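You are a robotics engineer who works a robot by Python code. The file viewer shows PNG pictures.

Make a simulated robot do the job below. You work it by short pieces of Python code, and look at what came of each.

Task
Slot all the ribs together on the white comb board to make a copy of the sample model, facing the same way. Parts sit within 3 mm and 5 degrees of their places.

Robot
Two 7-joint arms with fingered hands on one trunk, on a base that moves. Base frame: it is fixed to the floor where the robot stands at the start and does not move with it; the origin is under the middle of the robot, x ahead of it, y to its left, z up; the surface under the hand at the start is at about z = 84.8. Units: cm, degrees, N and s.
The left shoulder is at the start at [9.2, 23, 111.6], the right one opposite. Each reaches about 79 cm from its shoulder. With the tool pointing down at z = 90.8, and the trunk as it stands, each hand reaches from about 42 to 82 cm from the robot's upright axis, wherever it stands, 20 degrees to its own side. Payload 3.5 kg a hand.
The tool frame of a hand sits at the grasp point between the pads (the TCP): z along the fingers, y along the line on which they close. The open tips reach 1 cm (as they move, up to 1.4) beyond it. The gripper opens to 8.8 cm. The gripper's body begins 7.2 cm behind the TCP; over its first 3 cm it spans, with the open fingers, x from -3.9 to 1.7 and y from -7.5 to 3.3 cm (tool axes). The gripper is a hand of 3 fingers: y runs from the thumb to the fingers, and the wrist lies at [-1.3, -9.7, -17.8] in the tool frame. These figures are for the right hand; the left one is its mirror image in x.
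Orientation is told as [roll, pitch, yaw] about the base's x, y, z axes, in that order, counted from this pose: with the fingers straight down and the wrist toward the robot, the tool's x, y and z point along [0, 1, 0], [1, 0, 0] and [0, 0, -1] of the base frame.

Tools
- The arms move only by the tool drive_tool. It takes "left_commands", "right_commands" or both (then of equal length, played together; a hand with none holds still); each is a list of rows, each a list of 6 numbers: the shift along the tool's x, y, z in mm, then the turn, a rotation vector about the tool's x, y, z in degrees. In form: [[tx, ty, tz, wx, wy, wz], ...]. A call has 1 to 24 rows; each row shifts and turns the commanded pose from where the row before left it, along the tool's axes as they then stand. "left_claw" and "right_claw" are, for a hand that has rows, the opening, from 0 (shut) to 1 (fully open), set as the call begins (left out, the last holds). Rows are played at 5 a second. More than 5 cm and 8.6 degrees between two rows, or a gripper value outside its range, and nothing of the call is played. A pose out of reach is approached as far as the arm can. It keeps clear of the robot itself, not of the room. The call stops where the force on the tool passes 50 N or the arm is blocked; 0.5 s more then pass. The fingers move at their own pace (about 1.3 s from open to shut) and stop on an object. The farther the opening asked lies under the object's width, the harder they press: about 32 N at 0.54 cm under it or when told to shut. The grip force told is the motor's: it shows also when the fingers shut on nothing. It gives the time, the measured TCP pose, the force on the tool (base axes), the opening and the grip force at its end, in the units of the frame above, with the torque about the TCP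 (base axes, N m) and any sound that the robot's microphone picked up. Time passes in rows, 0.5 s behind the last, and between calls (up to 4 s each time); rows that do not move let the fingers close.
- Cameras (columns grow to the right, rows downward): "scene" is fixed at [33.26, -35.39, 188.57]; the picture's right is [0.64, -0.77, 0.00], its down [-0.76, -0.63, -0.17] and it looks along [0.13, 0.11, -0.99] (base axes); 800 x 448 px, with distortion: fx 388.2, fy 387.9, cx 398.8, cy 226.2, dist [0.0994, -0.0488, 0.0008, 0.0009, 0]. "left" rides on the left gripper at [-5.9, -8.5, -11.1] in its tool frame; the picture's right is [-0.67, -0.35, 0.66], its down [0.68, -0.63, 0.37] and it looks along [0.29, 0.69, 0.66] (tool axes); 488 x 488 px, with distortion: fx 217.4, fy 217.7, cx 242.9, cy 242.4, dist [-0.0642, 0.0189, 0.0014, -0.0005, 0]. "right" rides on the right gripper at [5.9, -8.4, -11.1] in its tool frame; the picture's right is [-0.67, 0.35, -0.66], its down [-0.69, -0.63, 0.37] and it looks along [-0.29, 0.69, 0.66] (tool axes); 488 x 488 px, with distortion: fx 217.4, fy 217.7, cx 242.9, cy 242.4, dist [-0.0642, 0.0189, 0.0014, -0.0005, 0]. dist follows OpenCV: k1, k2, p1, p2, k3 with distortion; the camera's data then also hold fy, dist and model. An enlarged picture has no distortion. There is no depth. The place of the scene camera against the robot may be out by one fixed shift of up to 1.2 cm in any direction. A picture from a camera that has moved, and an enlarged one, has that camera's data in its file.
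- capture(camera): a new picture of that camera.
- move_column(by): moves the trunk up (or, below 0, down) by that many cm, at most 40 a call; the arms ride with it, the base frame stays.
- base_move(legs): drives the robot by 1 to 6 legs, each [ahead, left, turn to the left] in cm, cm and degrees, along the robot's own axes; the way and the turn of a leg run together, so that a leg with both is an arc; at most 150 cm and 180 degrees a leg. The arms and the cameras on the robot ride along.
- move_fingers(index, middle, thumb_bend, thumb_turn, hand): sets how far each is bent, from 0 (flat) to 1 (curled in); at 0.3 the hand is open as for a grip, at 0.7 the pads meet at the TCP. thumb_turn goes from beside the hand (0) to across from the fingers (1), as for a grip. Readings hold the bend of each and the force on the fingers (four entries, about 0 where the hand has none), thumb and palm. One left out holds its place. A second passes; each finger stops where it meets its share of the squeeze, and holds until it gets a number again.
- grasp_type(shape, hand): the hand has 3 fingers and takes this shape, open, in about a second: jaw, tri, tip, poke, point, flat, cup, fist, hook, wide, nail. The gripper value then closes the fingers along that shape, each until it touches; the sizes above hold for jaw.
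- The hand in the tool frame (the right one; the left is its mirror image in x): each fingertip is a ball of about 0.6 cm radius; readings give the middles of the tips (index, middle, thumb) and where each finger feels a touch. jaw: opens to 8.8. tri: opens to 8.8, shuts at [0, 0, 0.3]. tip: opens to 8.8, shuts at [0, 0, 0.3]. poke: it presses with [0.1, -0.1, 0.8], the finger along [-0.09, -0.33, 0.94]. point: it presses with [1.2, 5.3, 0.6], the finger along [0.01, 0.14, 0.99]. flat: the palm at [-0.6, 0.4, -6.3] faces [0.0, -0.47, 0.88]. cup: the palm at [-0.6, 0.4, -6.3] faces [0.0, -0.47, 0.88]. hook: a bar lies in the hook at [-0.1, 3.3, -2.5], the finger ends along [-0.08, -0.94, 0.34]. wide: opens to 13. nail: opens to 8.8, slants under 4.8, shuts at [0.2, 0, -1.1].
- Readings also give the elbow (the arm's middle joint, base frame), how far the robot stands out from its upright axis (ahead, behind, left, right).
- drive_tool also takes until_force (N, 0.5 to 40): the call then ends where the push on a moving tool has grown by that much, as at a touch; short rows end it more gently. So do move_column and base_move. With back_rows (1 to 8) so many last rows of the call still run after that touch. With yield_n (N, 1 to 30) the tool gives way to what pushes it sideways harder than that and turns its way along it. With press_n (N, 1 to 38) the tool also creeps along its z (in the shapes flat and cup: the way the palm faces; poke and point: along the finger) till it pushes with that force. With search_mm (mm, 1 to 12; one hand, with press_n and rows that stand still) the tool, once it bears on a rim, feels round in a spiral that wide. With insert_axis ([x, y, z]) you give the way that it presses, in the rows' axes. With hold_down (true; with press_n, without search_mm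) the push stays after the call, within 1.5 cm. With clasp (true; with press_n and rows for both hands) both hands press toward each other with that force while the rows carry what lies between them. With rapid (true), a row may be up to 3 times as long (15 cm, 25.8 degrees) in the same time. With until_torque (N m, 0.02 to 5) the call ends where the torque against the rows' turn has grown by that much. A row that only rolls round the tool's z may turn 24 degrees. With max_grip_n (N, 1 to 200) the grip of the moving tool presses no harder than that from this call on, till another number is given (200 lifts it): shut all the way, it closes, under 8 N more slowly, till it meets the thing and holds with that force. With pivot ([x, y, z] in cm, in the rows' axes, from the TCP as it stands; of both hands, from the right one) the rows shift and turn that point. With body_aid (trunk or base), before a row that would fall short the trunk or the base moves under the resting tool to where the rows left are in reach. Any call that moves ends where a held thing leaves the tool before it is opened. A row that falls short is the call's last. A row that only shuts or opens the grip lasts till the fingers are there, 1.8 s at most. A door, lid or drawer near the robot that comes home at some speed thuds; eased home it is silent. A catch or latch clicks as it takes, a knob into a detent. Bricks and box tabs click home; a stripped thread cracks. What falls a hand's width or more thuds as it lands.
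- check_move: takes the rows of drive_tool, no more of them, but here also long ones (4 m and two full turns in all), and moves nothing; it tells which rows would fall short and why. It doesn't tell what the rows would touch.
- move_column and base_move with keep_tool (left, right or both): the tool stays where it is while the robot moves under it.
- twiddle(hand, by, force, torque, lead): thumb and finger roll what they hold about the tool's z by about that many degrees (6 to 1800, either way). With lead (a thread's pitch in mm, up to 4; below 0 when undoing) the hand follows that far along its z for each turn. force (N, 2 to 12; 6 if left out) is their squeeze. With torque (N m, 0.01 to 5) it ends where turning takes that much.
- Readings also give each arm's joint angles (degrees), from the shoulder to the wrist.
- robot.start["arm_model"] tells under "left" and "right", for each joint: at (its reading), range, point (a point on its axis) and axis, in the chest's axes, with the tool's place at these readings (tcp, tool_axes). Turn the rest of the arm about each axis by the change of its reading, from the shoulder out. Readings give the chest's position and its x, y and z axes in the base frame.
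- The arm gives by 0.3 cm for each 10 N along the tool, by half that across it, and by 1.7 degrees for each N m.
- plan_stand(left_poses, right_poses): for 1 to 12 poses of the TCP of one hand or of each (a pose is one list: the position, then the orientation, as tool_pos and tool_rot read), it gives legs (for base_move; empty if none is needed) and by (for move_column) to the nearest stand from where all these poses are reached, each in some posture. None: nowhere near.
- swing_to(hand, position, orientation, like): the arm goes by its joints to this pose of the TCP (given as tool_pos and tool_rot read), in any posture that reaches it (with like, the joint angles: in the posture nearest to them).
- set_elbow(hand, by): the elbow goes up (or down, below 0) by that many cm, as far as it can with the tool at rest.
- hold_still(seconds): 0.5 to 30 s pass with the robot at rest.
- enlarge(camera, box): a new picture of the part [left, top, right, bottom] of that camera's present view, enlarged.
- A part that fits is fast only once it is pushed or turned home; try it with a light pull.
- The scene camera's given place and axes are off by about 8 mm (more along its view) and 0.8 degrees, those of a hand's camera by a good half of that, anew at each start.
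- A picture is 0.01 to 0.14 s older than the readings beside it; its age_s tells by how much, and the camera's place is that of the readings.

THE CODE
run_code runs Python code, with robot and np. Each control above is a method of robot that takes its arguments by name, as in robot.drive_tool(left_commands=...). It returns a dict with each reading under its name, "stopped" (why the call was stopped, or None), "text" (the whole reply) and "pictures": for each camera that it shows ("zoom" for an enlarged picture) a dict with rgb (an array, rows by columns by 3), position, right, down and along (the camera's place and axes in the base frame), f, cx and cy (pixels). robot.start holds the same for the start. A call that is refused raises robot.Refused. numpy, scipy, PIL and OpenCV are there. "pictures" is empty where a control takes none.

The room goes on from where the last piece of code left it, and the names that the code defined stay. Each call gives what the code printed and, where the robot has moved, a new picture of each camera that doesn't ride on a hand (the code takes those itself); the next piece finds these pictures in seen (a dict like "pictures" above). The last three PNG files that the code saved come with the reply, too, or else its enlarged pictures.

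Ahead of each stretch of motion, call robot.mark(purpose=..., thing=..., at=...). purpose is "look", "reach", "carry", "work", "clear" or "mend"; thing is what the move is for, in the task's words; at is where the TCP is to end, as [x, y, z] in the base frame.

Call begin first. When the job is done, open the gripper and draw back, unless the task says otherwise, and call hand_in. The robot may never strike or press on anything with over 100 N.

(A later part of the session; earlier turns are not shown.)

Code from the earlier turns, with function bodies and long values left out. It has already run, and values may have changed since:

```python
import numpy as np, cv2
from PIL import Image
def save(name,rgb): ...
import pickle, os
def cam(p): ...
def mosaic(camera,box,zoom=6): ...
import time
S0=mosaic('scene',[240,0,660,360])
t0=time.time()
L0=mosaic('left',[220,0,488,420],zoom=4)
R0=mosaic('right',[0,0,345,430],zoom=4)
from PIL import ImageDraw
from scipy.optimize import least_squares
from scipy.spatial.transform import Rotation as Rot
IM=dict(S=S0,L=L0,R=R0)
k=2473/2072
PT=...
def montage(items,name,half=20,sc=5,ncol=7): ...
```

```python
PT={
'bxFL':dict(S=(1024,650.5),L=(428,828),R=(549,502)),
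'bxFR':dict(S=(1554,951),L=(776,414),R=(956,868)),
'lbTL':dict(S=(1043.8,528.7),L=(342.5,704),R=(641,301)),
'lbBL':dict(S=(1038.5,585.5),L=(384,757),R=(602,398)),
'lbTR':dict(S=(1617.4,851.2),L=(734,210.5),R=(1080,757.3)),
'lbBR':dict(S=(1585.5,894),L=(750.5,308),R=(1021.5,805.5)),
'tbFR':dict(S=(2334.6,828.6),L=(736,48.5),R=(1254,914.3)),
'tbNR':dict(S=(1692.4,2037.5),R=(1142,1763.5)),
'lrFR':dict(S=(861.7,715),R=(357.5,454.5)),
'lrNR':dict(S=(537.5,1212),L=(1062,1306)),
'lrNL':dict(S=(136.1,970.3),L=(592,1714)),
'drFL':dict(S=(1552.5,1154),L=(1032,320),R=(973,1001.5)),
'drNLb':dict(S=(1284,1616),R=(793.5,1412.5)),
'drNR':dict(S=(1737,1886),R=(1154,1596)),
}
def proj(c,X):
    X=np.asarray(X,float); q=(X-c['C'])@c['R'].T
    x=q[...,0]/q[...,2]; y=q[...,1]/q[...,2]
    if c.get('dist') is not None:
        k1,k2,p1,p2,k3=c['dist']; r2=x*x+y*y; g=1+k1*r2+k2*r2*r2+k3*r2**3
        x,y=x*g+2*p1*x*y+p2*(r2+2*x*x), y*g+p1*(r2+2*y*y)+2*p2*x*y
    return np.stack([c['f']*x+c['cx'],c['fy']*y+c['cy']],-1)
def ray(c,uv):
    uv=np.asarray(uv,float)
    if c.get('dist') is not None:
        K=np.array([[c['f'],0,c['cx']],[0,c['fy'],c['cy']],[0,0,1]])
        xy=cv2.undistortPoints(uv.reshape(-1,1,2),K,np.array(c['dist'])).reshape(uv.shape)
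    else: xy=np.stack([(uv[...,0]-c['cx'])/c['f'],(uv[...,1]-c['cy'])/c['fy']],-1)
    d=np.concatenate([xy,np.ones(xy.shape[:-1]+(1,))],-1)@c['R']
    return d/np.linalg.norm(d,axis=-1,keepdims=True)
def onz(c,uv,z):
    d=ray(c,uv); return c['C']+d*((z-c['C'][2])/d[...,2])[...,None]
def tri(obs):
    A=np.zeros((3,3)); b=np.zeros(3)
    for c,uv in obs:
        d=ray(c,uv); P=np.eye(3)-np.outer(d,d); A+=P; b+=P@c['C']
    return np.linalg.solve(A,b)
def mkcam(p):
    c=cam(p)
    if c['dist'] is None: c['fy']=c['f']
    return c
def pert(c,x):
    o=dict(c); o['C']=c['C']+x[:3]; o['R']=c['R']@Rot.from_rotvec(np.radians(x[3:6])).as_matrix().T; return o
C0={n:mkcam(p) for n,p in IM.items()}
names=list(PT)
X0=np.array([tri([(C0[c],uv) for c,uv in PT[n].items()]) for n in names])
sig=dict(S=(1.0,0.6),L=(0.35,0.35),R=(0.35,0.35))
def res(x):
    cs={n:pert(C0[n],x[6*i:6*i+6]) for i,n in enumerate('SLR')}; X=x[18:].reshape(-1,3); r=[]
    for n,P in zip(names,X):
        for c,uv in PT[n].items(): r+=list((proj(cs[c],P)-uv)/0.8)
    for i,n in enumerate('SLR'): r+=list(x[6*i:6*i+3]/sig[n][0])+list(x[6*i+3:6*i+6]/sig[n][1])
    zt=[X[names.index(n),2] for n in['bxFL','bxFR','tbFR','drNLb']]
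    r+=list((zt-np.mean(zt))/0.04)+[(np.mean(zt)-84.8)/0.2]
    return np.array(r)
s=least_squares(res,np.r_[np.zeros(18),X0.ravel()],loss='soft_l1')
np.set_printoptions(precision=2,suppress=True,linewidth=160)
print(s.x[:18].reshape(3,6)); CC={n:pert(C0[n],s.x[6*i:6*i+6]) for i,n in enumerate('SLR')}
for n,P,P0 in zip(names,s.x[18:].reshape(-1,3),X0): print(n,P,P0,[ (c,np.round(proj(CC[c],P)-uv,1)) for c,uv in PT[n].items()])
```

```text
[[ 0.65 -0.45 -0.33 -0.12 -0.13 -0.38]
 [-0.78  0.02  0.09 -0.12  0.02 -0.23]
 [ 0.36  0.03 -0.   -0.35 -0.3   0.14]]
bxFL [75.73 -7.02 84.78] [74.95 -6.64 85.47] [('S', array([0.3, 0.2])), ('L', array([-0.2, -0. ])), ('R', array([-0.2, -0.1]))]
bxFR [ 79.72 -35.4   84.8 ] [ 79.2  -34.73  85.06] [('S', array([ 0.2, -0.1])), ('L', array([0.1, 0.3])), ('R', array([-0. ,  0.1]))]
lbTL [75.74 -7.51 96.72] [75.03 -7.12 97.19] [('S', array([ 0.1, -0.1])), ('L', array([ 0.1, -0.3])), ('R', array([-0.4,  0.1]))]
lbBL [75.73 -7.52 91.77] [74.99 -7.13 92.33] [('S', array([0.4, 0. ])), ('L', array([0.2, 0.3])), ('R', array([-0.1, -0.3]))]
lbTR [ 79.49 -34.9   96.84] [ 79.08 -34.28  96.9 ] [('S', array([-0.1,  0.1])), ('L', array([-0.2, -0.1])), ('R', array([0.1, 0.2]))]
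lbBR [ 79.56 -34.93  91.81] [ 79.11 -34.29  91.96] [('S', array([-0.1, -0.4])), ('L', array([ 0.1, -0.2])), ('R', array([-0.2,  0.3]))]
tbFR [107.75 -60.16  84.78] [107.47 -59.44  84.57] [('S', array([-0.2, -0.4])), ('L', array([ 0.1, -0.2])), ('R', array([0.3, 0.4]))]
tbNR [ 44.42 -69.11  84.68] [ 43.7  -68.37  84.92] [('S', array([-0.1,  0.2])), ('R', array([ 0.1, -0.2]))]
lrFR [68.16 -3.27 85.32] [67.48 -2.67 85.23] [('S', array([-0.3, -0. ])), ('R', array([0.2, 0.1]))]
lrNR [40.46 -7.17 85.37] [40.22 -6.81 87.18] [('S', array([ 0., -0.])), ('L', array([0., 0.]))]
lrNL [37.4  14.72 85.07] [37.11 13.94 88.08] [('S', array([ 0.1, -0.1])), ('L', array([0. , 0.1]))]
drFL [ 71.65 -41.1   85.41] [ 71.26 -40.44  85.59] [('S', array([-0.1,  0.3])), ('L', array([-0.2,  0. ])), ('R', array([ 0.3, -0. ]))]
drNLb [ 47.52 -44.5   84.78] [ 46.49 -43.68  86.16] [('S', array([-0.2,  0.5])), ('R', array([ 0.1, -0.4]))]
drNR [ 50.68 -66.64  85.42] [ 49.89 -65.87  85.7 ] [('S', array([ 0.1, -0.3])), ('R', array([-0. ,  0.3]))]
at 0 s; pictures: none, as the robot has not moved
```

```python
def crop(rgb,box,sc,name=None,grid=20):
    x0,y0,x1,y1=box
    M=np.array([[sc,0,-sc*x0],[0,sc,-sc*y0]],float)
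    im=Image.fromarray(cv2.warpAffine(rgb,M,(int((x1-x0)*sc),int((y1-y0)*sc)),flags=cv2.INTER_CUBIC)); d=ImageDraw.Draw(im)
    if grid:
        for x in range(int(np.ceil(x0/grid))*grid,int(x1),grid): d.line([((x-x0)*sc,0),((x-x0)*sc,6)],fill='red'); d.text(((x-x0)*sc+2,6),str(x),fill='red')
        for y in range(int(np.ceil(y0/grid))*grid,int(y1),grid): d.line([(0,(y-y0)*sc),(6,(y-y0)*sc)],fill='red'); d.text((8,(y-y0)*sc-5),str(y),fill='red')
    if name: im.save(name)
    return im
crop(R0['rgb'],[0,400,440,860],3,'a.png')
crop(R0['rgb'],[600,1150,900,1470],4,'b.png')
crop(L0['rgb'],[580,840,1148,1200],2.5,'c.png')
```

```text
at 0 s; pictures: a.png, b.png, c.png
```

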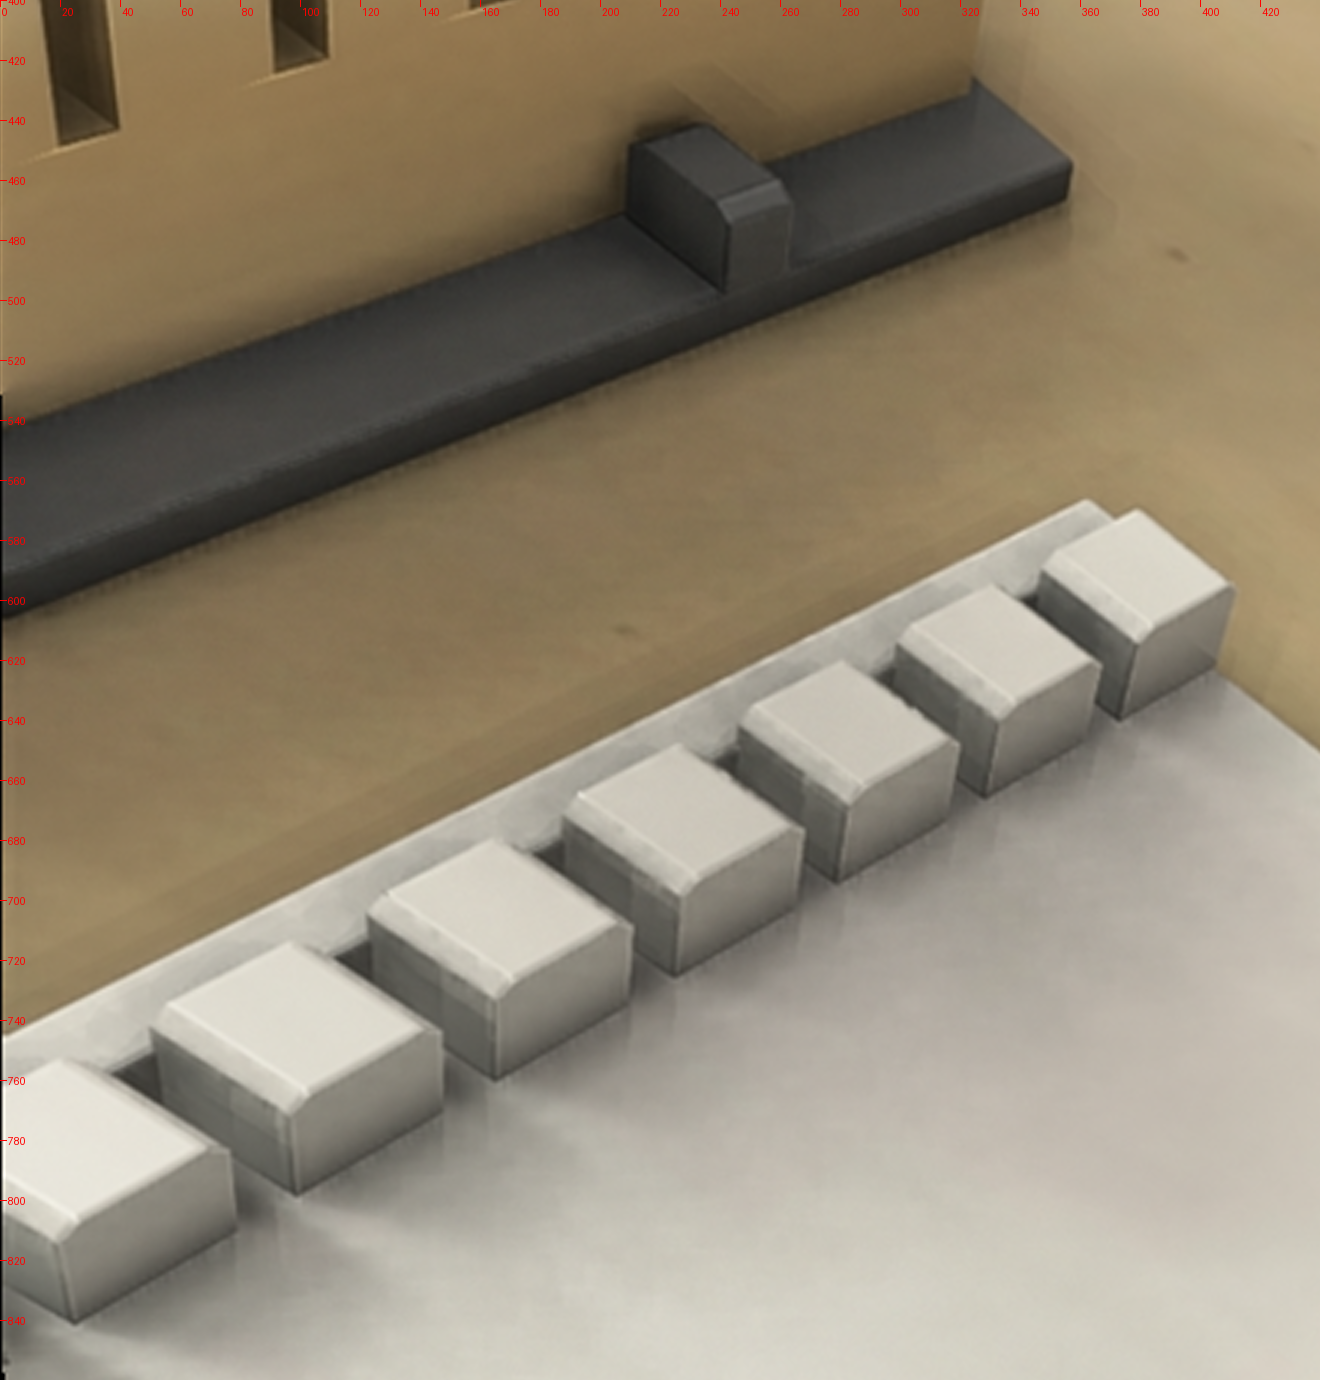

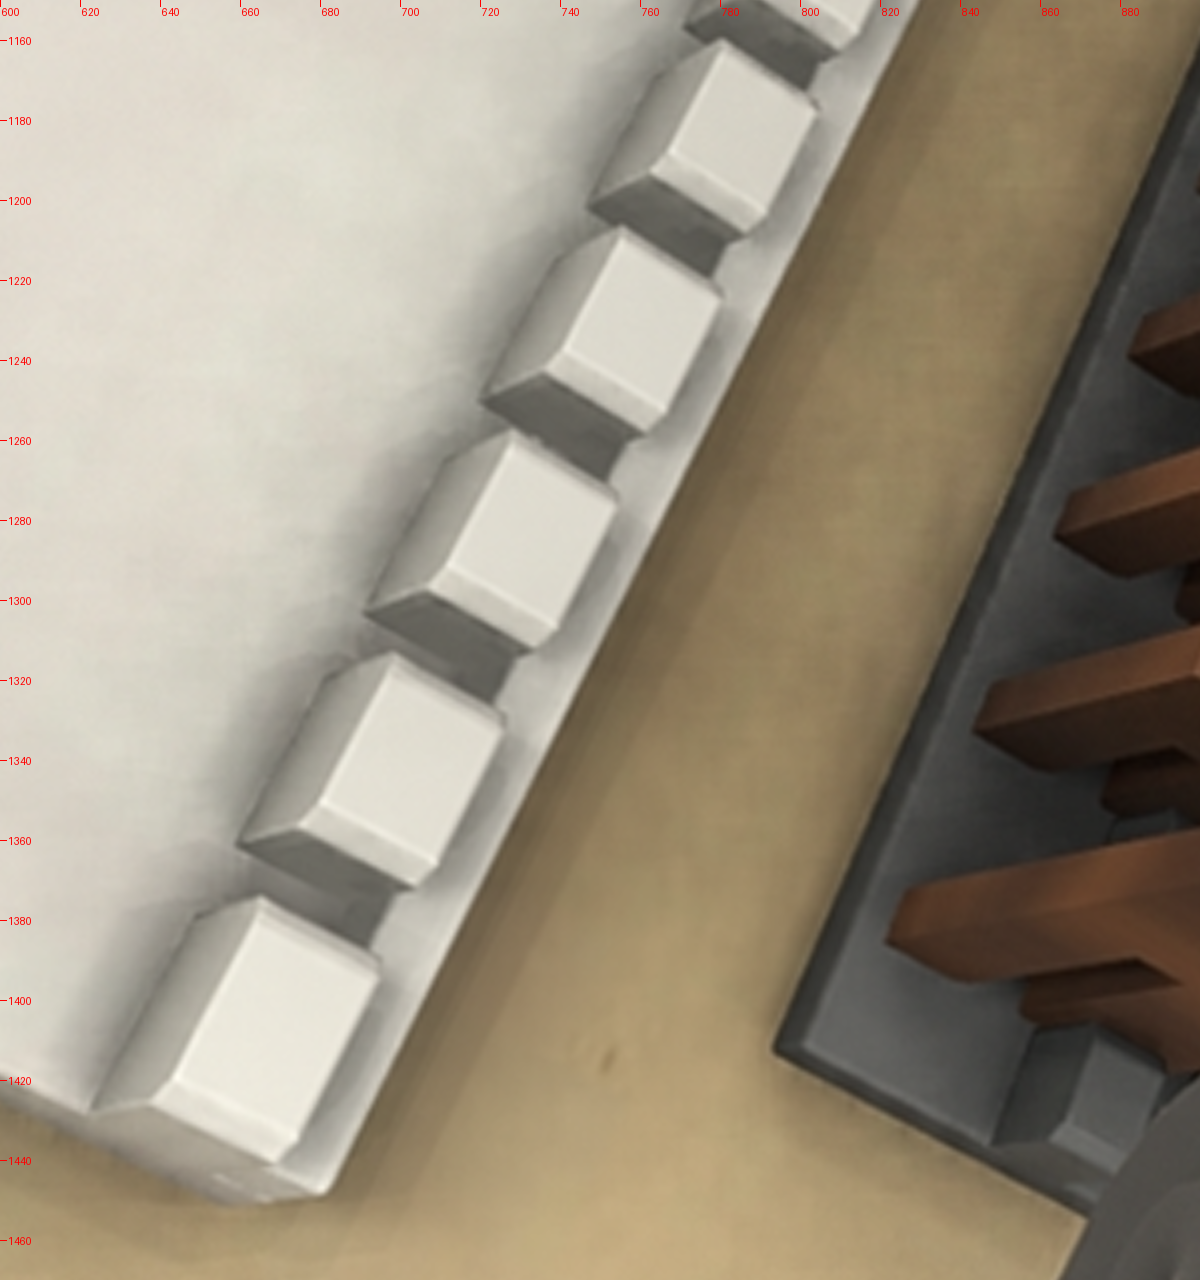

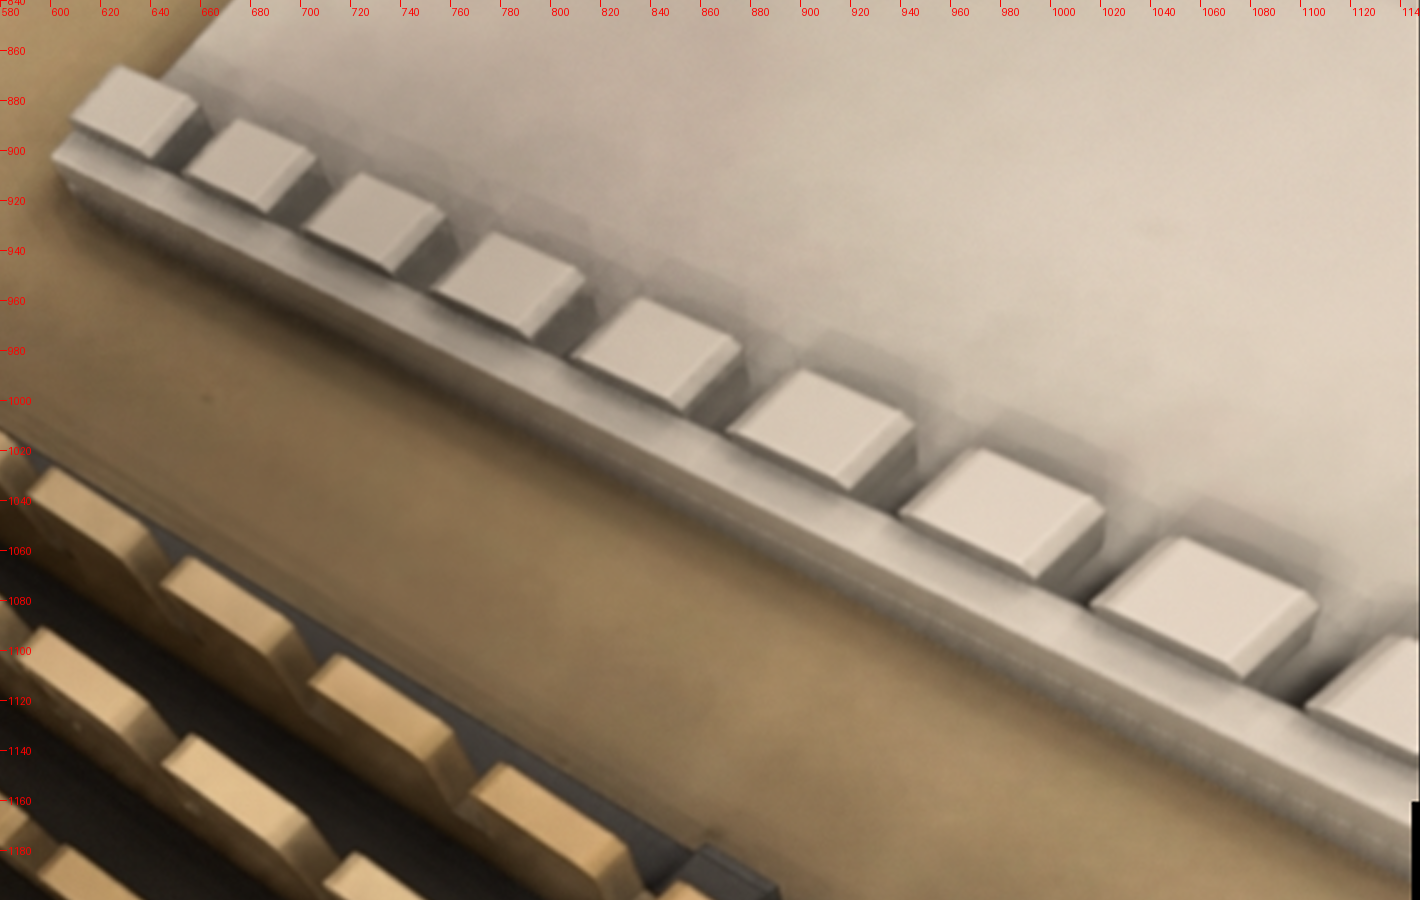

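```python
YAW=8.0
def Rz(a):
    a=np.radians(a); return np.array([[np.cos(a),-np.sin(a),0],[np.sin(a),np.cos(a),0],[0,0,1]])
TO=np.array([57.0,-22.0,84.8])
def T2W(P): return np.asarray(P,float)@Rz(YAW).T+TO
def W2T(P): return (np.asarray(P,float)-TO)@Rz(YAW)
def rect(c,rgb,o,ax,ay,xr,yr,sc,name=None,tick=1,gain=1.0,gamma=1.0):
    # plane in table frame: o + a*ax + b*ay ; picture right=a, up=b
    a=xr[0]+(np.arange(int((xr[1]-xr[0])*sc)))/sc; b=yr[1]-(np.arange(int((yr[1]-yr[0])*sc)))/sc
    P=np.array(o,float)+a[None,:,None]*np.array(ax,float)+b[:,None,None]*np.array(ay,float)
    uv=proj(c,T2W(P)).astype(np.float32)
    arr=cv2.remap(rgb,uv[...,0],uv[...,1],cv2.INTER_CUBIC)
    if gain!=1 or gamma!=1: arr=np.clip(255*(arr/255.)**gamma*gain,0,255).astype(np.uint8)
    im=Image.fromarray(arr); d=ImageDraw.Draw(im)
    if tick:
        for x in np.arange(np.ceil(xr[0]/tick)*tick,xr[1],tick): d.line([((x-xr[0])*sc,0),((x-xr[0])*sc,6)],fill='red'); d.text(((x-xr[0])*sc+2,6),'%g'%x,fill='red')
        for y in np.arange(np.ceil(yr[0]/tick)*tick,yr[1],tick): d.line([(0,(yr[1]-y)*sc),(6,(yr[1]-y)*sc)],fill='red'); d.text((8,(yr[1]-y)*sc-5),'%g'%y,fill='red')
    if name: im.save(name)
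    return im
for n,P in zip(names,s.x[18:].reshape(-1,3)): print(n,W2T(P))
# board points
B={'railFL':dict(R=(362.3,566.3),L=(600.5,902.5),S=(735*k,723*k)),
   'tooth9_inner_far_bottom':dict(R=(405.5,622.5)),
   'toothR9 near inner bottom':dict(L=(1041,436)),
   'railNR':dict(R=(682,1448.5)),}
print(W2T(tri([(CC[c],uv) for c,uv in B['railFL'].items()])),W2T(tri([(CC[c],uv) for c,uv in B['railFL'].items() if c!='S'])))
crop(S0['rgb'],[820,840,980,1000],6,'a.png',10)
crop(S0['rgb'],[1310,1130,1450,1290],6,'b.png',10)
crop(S0['rgb'],[580,1180,740,1340],6,'c.png',10)
```

```text
bxFL [20.63 12.23 -0.02]
bxFR [ 20.63 -16.43  -0.  ]
lbTL [20.57 11.74 11.92]
lbBL [20.56 11.73  6.97]
lbTR [ 20.48 -15.9   12.04]
lbBR [ 20.54 -15.94   7.01]
tbFR [ 44.94 -44.85  -0.02]
tbNR [-19.01 -44.9   -0.12]
lrFR [13.65 16.99  0.52]
lrNR [-14.31  16.98   0.57]
lrNL [-14.3   39.09   0.27]
drFL [ 11.85 -20.96   0.61]
drNLb [-12.52 -20.96  -0.02]
drNR [-12.47 -43.33   0.62]
[ 7.31 12.25  2.12] [ 7.29 12.28  2.15]
at 0 s; pictures: a.png, b.png, c.png
```

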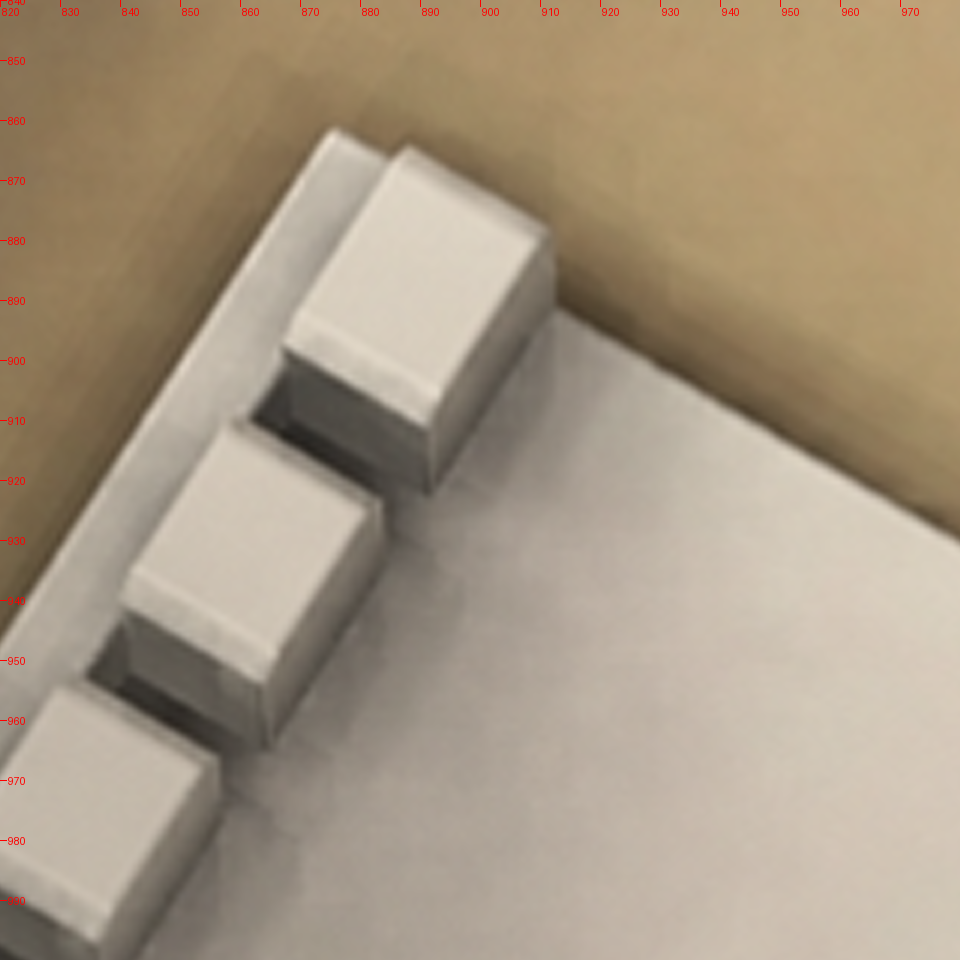

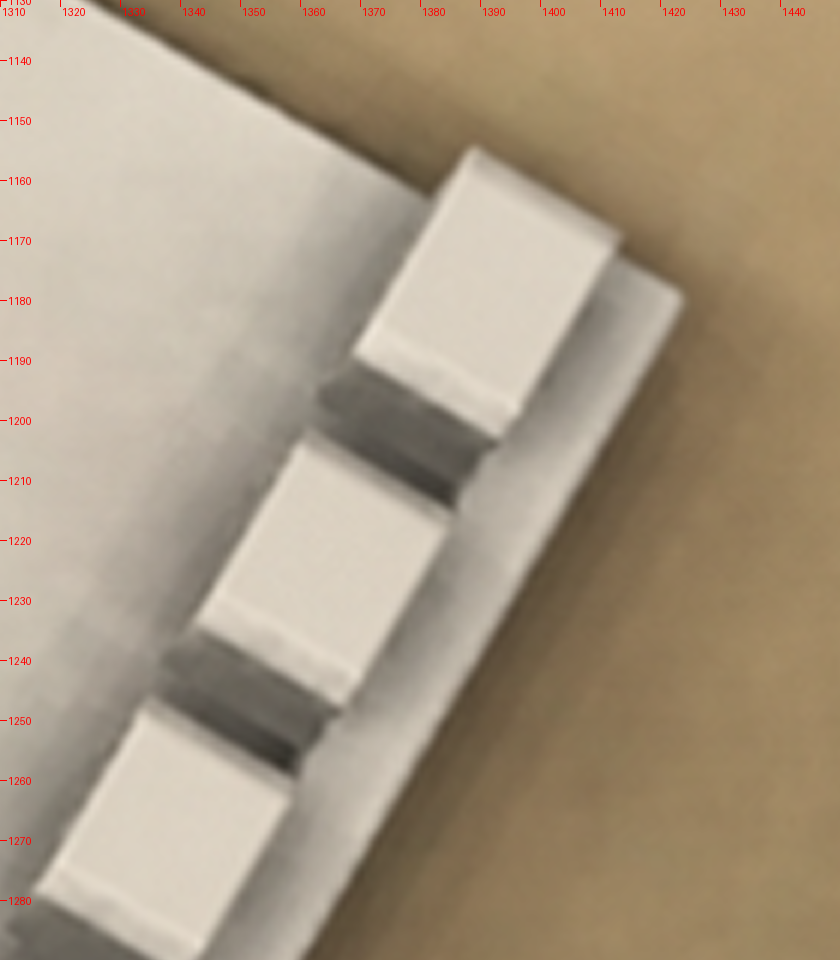

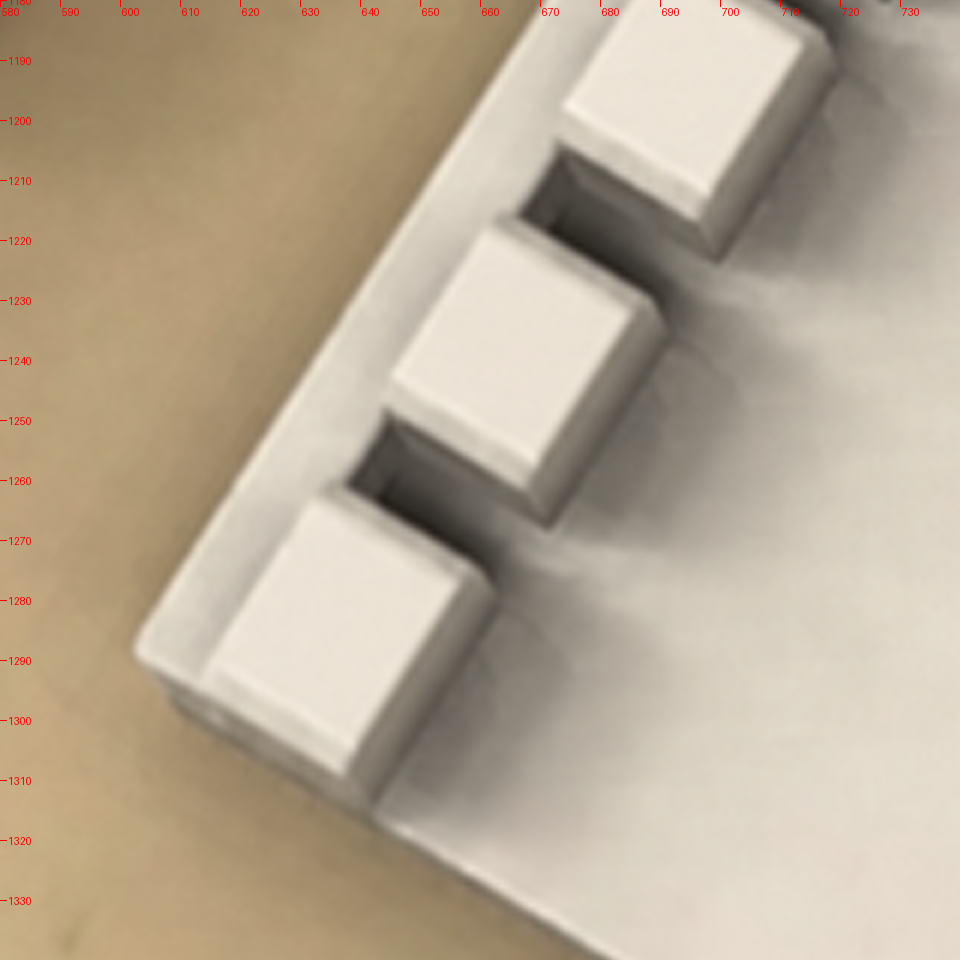

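```python
def TT(**o): return W2T(tri([(CC[c],uv) for c,uv in o.items()]))
def OZ(c,uv,z): return W2T(onz(CC[c],np.array(uv,float),z+TO[2]))
print('rail FL',TT(S=(875.5,861),R=(362.3,566.3),L=(600.5,902.5)))
print('rail NL',OZ('S',(602,1288),2.15),'rail FR',OZ('S',(1424,1179),2.15),OZ('R',(903,997),2.15),'rail NR',OZ('R',(682,1448.5),2.15))
print('t9 near inner bottom',TT(S=(891.5,922.5),R=(373.5,640)))
print('t8 near inner bottom',TT(S=(864.5,965),R=(328.5,666)))
print('t9 near inner top of side',TT(S=(891,911),R=(378.5,614.5)))
print('t9 near inner top',TT(S=(892,905),R=(383.5,608)))
print('t9 near outer top of side',TT(S=(867,898),R=(346.5,590)))
for uv in [(405.5,622.5),(373.5,640),(328.5,666),(279,694.5),(225,725.5),(165,760),(98.5,798.5),(24.5,841.5)]: print(OZ('R',uv,1.0))
for uv in [(366,646),(316,673),(265.5,701),(209.5,734),(148,770.5),(78.5,809.5)]: print('far',OZ('R',uv,1.0))
for uv in [(623.5,1428),(659,1361.5),(691,1303),(720,1249.5),(747,1201.5)]: print('right near',OZ('R',uv,1.0))
for uv in [(642,1316),(671,1268),(699.5,1224)]: print('left near',OZ('S',uv,1.0))
print(OZ('S',(1361.5,1196),1.0),OZ('L',(1041,436),1.0))
```

```text
rail FL [ 7.32 12.28  2.14]
rail NL [-15.89  12.25   2.15] rail FR [  7.33 -16.44   2.15] [  7.33 -16.37   2.15] rail NR [-15.87 -16.51   2.15]
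t9 near inner bottom [ 5.55 10.35  1.01]
t8 near inner bottom [ 3.16 10.35  1.01]
t9 near inner top of side [ 5.55 10.38  2.49]
t9 near inner top [ 5.75 10.41  2.75]
t9 near outer top of side [ 5.51 11.62  2.52]
[ 7.34 10.31  1.  ]
[ 5.56 10.34  1.  ]
[ 3.18 10.34  1.  ]
[ 0.79 10.33  1.  ]
[-1.57 10.33  1.  ]
[-3.95 10.33  1.  ]
[-6.33 10.33  1.  ]
[-8.7  10.31  1.  ]
far [ 5.08 10.29  1.  ]
far [ 2.56 10.34  1.  ]
far [ 0.22 10.37  1.  ]
far [-2.2  10.34  1.  ]
far [-4.6  10.31  1.  ]
far [-6.98 10.34  1.  ]
right near [-15.87 -14.6    1.  ]
right near [-13.41 -14.57   1.  ]
right near [-11.02 -14.57   1.  ]
right near [ -8.63 -14.56   1.  ]
right near [ -6.28 -14.59   1.  ]
left near [-15.93  10.3    1.  ]
left near [-13.41  10.36   1.  ]
left near [-11.04  10.34   1.  ]
[  5.54 -14.48   1.  ] [  7.28 -14.6    1.  ]
at 0 s; pictures: none, as the robot has not moved
```

```python
crop(S0['rgb'],[90,820,600,1230],3,'a.png',20)
crop(S0['rgb'],[340,310,880,780],3,'b.png',20)
crop(L0['rgb'],[460,1180,1080,1730],2.5,'c.png',20)
```

```text
at 0 s; pictures: a.png, b.png, c.png
```

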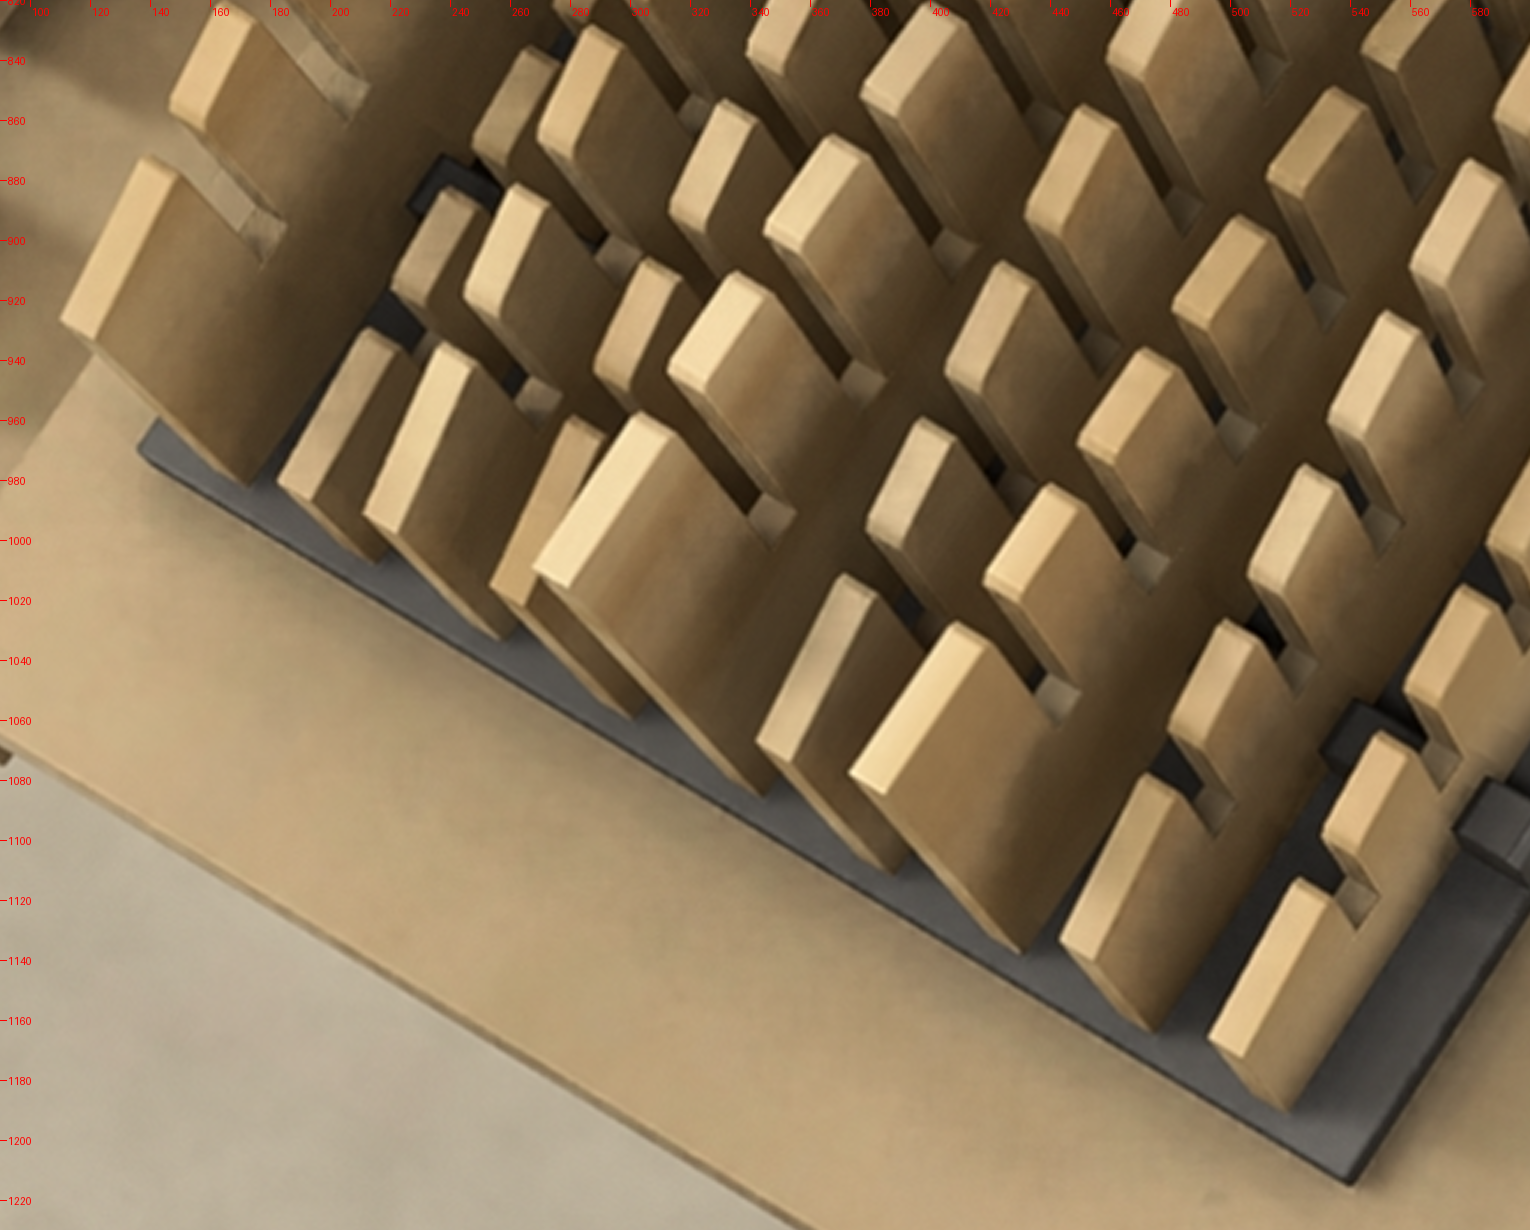

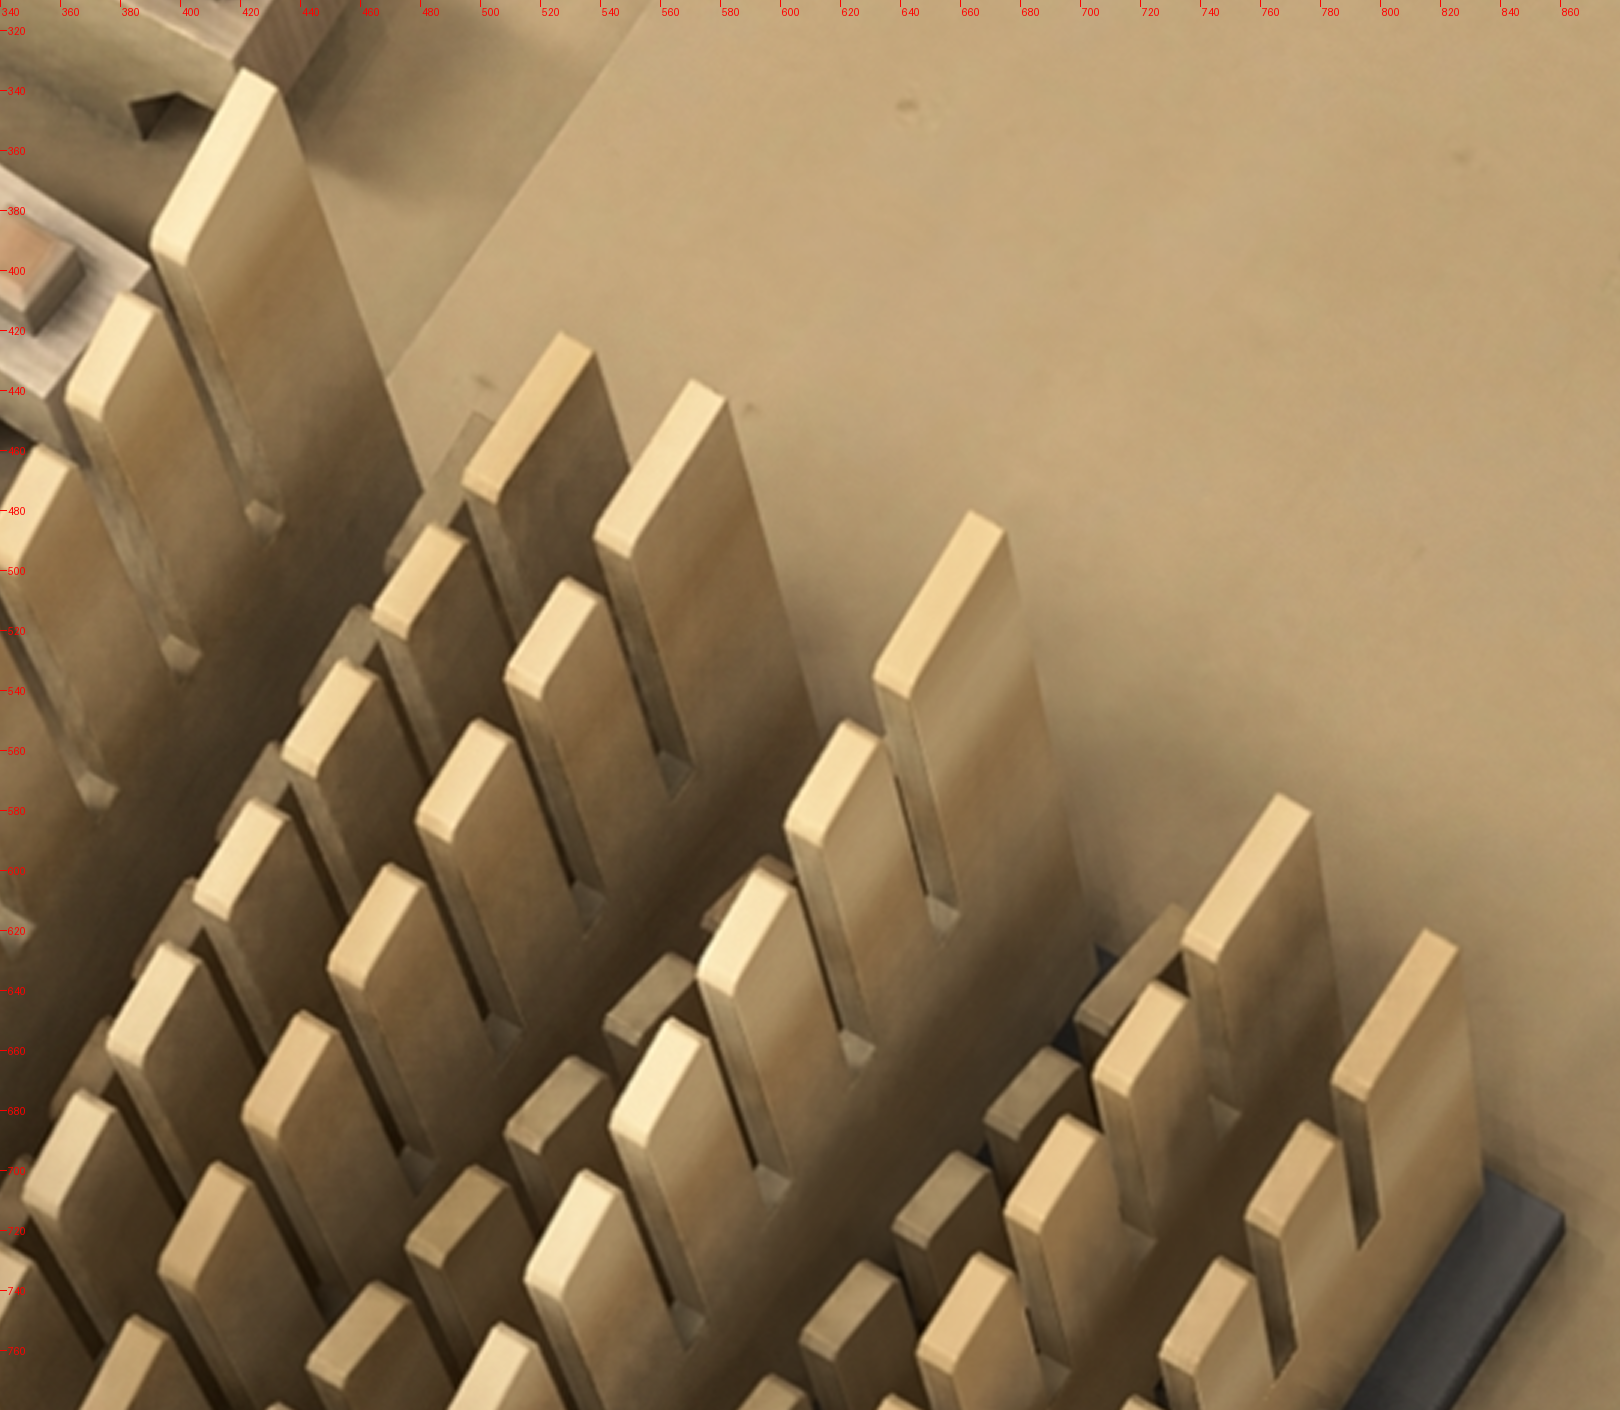

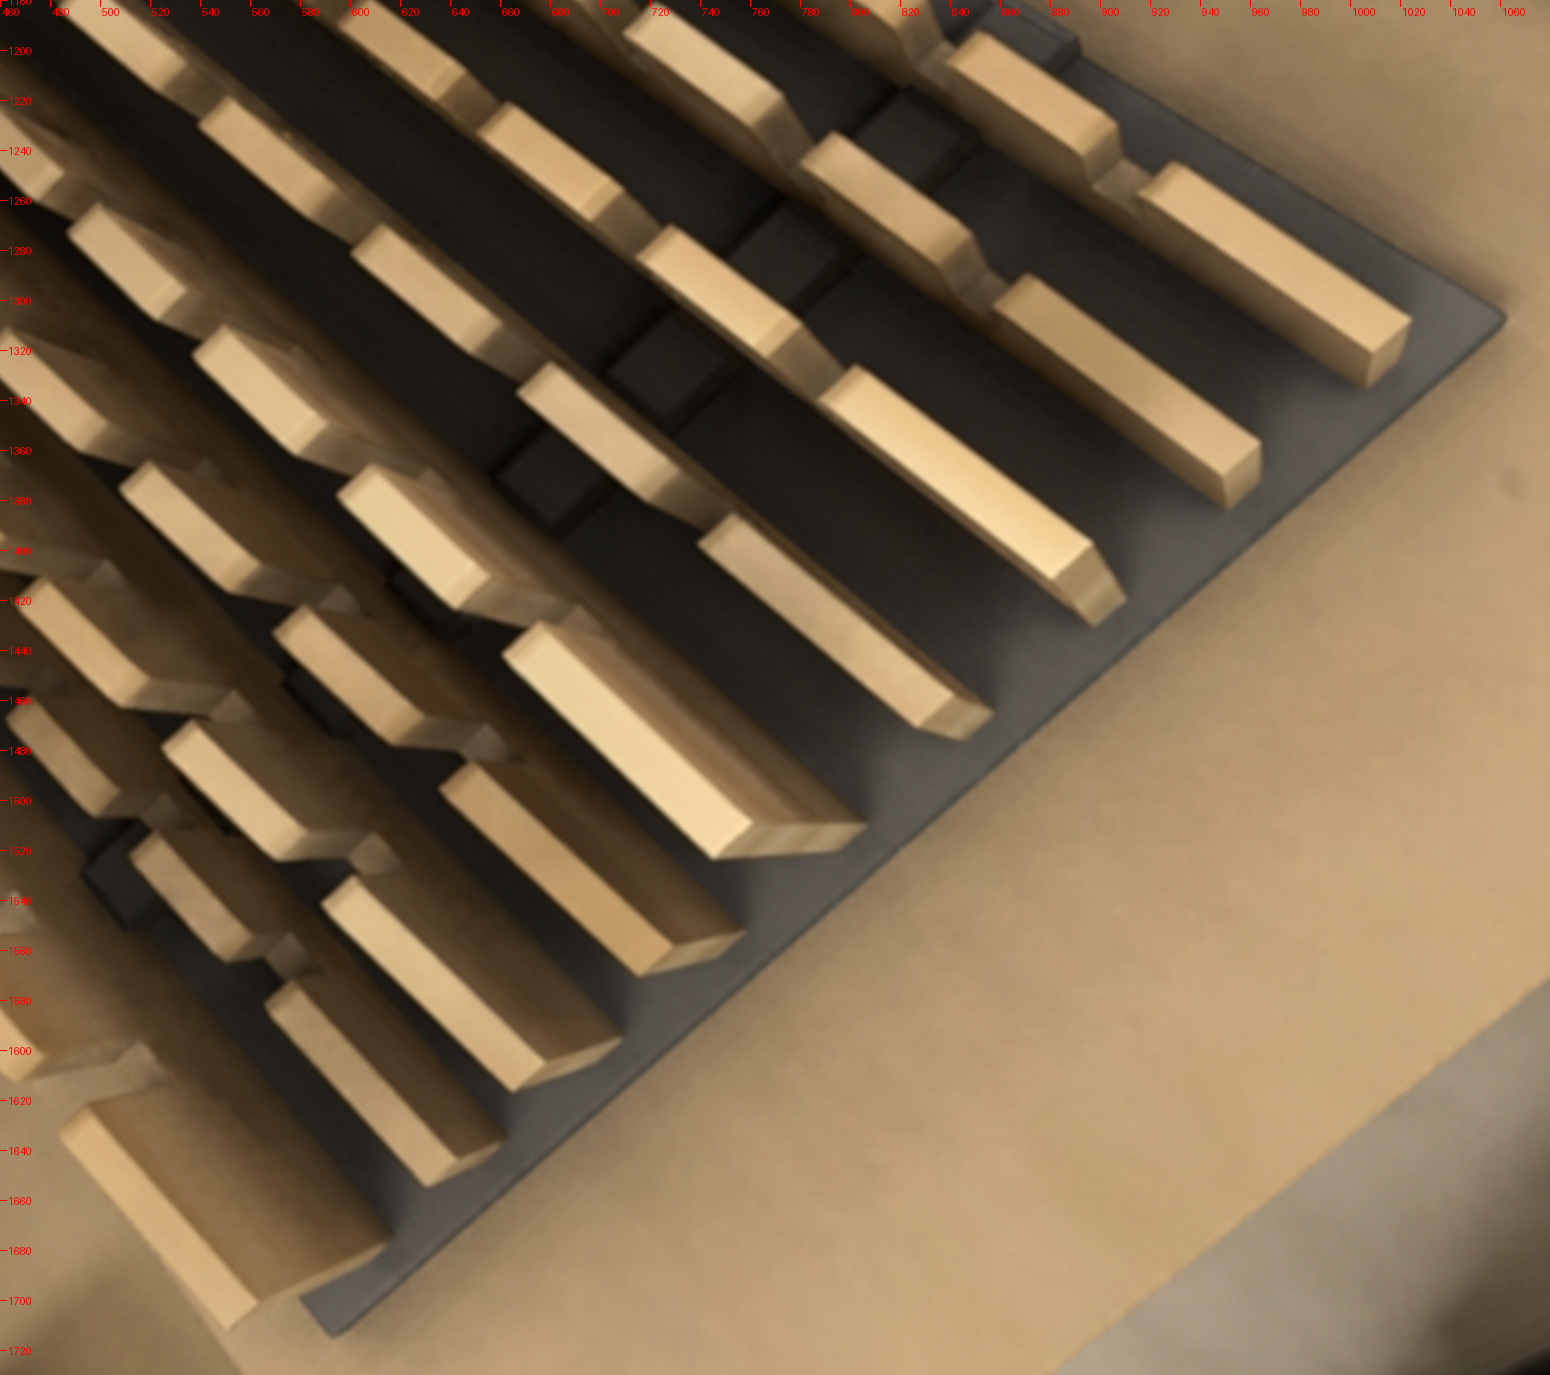

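```python
crop(L0['rgb'],[40,860,560,1320],3,'a.png',20)
crop(S0['rgb'],[1270,1130,1700,1680],3,'b.png',20)
crop(S0['rgb'],[1640,1340,2150,1900],3,'c.png',20)
```

```text
at 0 s; pictures: a.png, b.png, c.png
```

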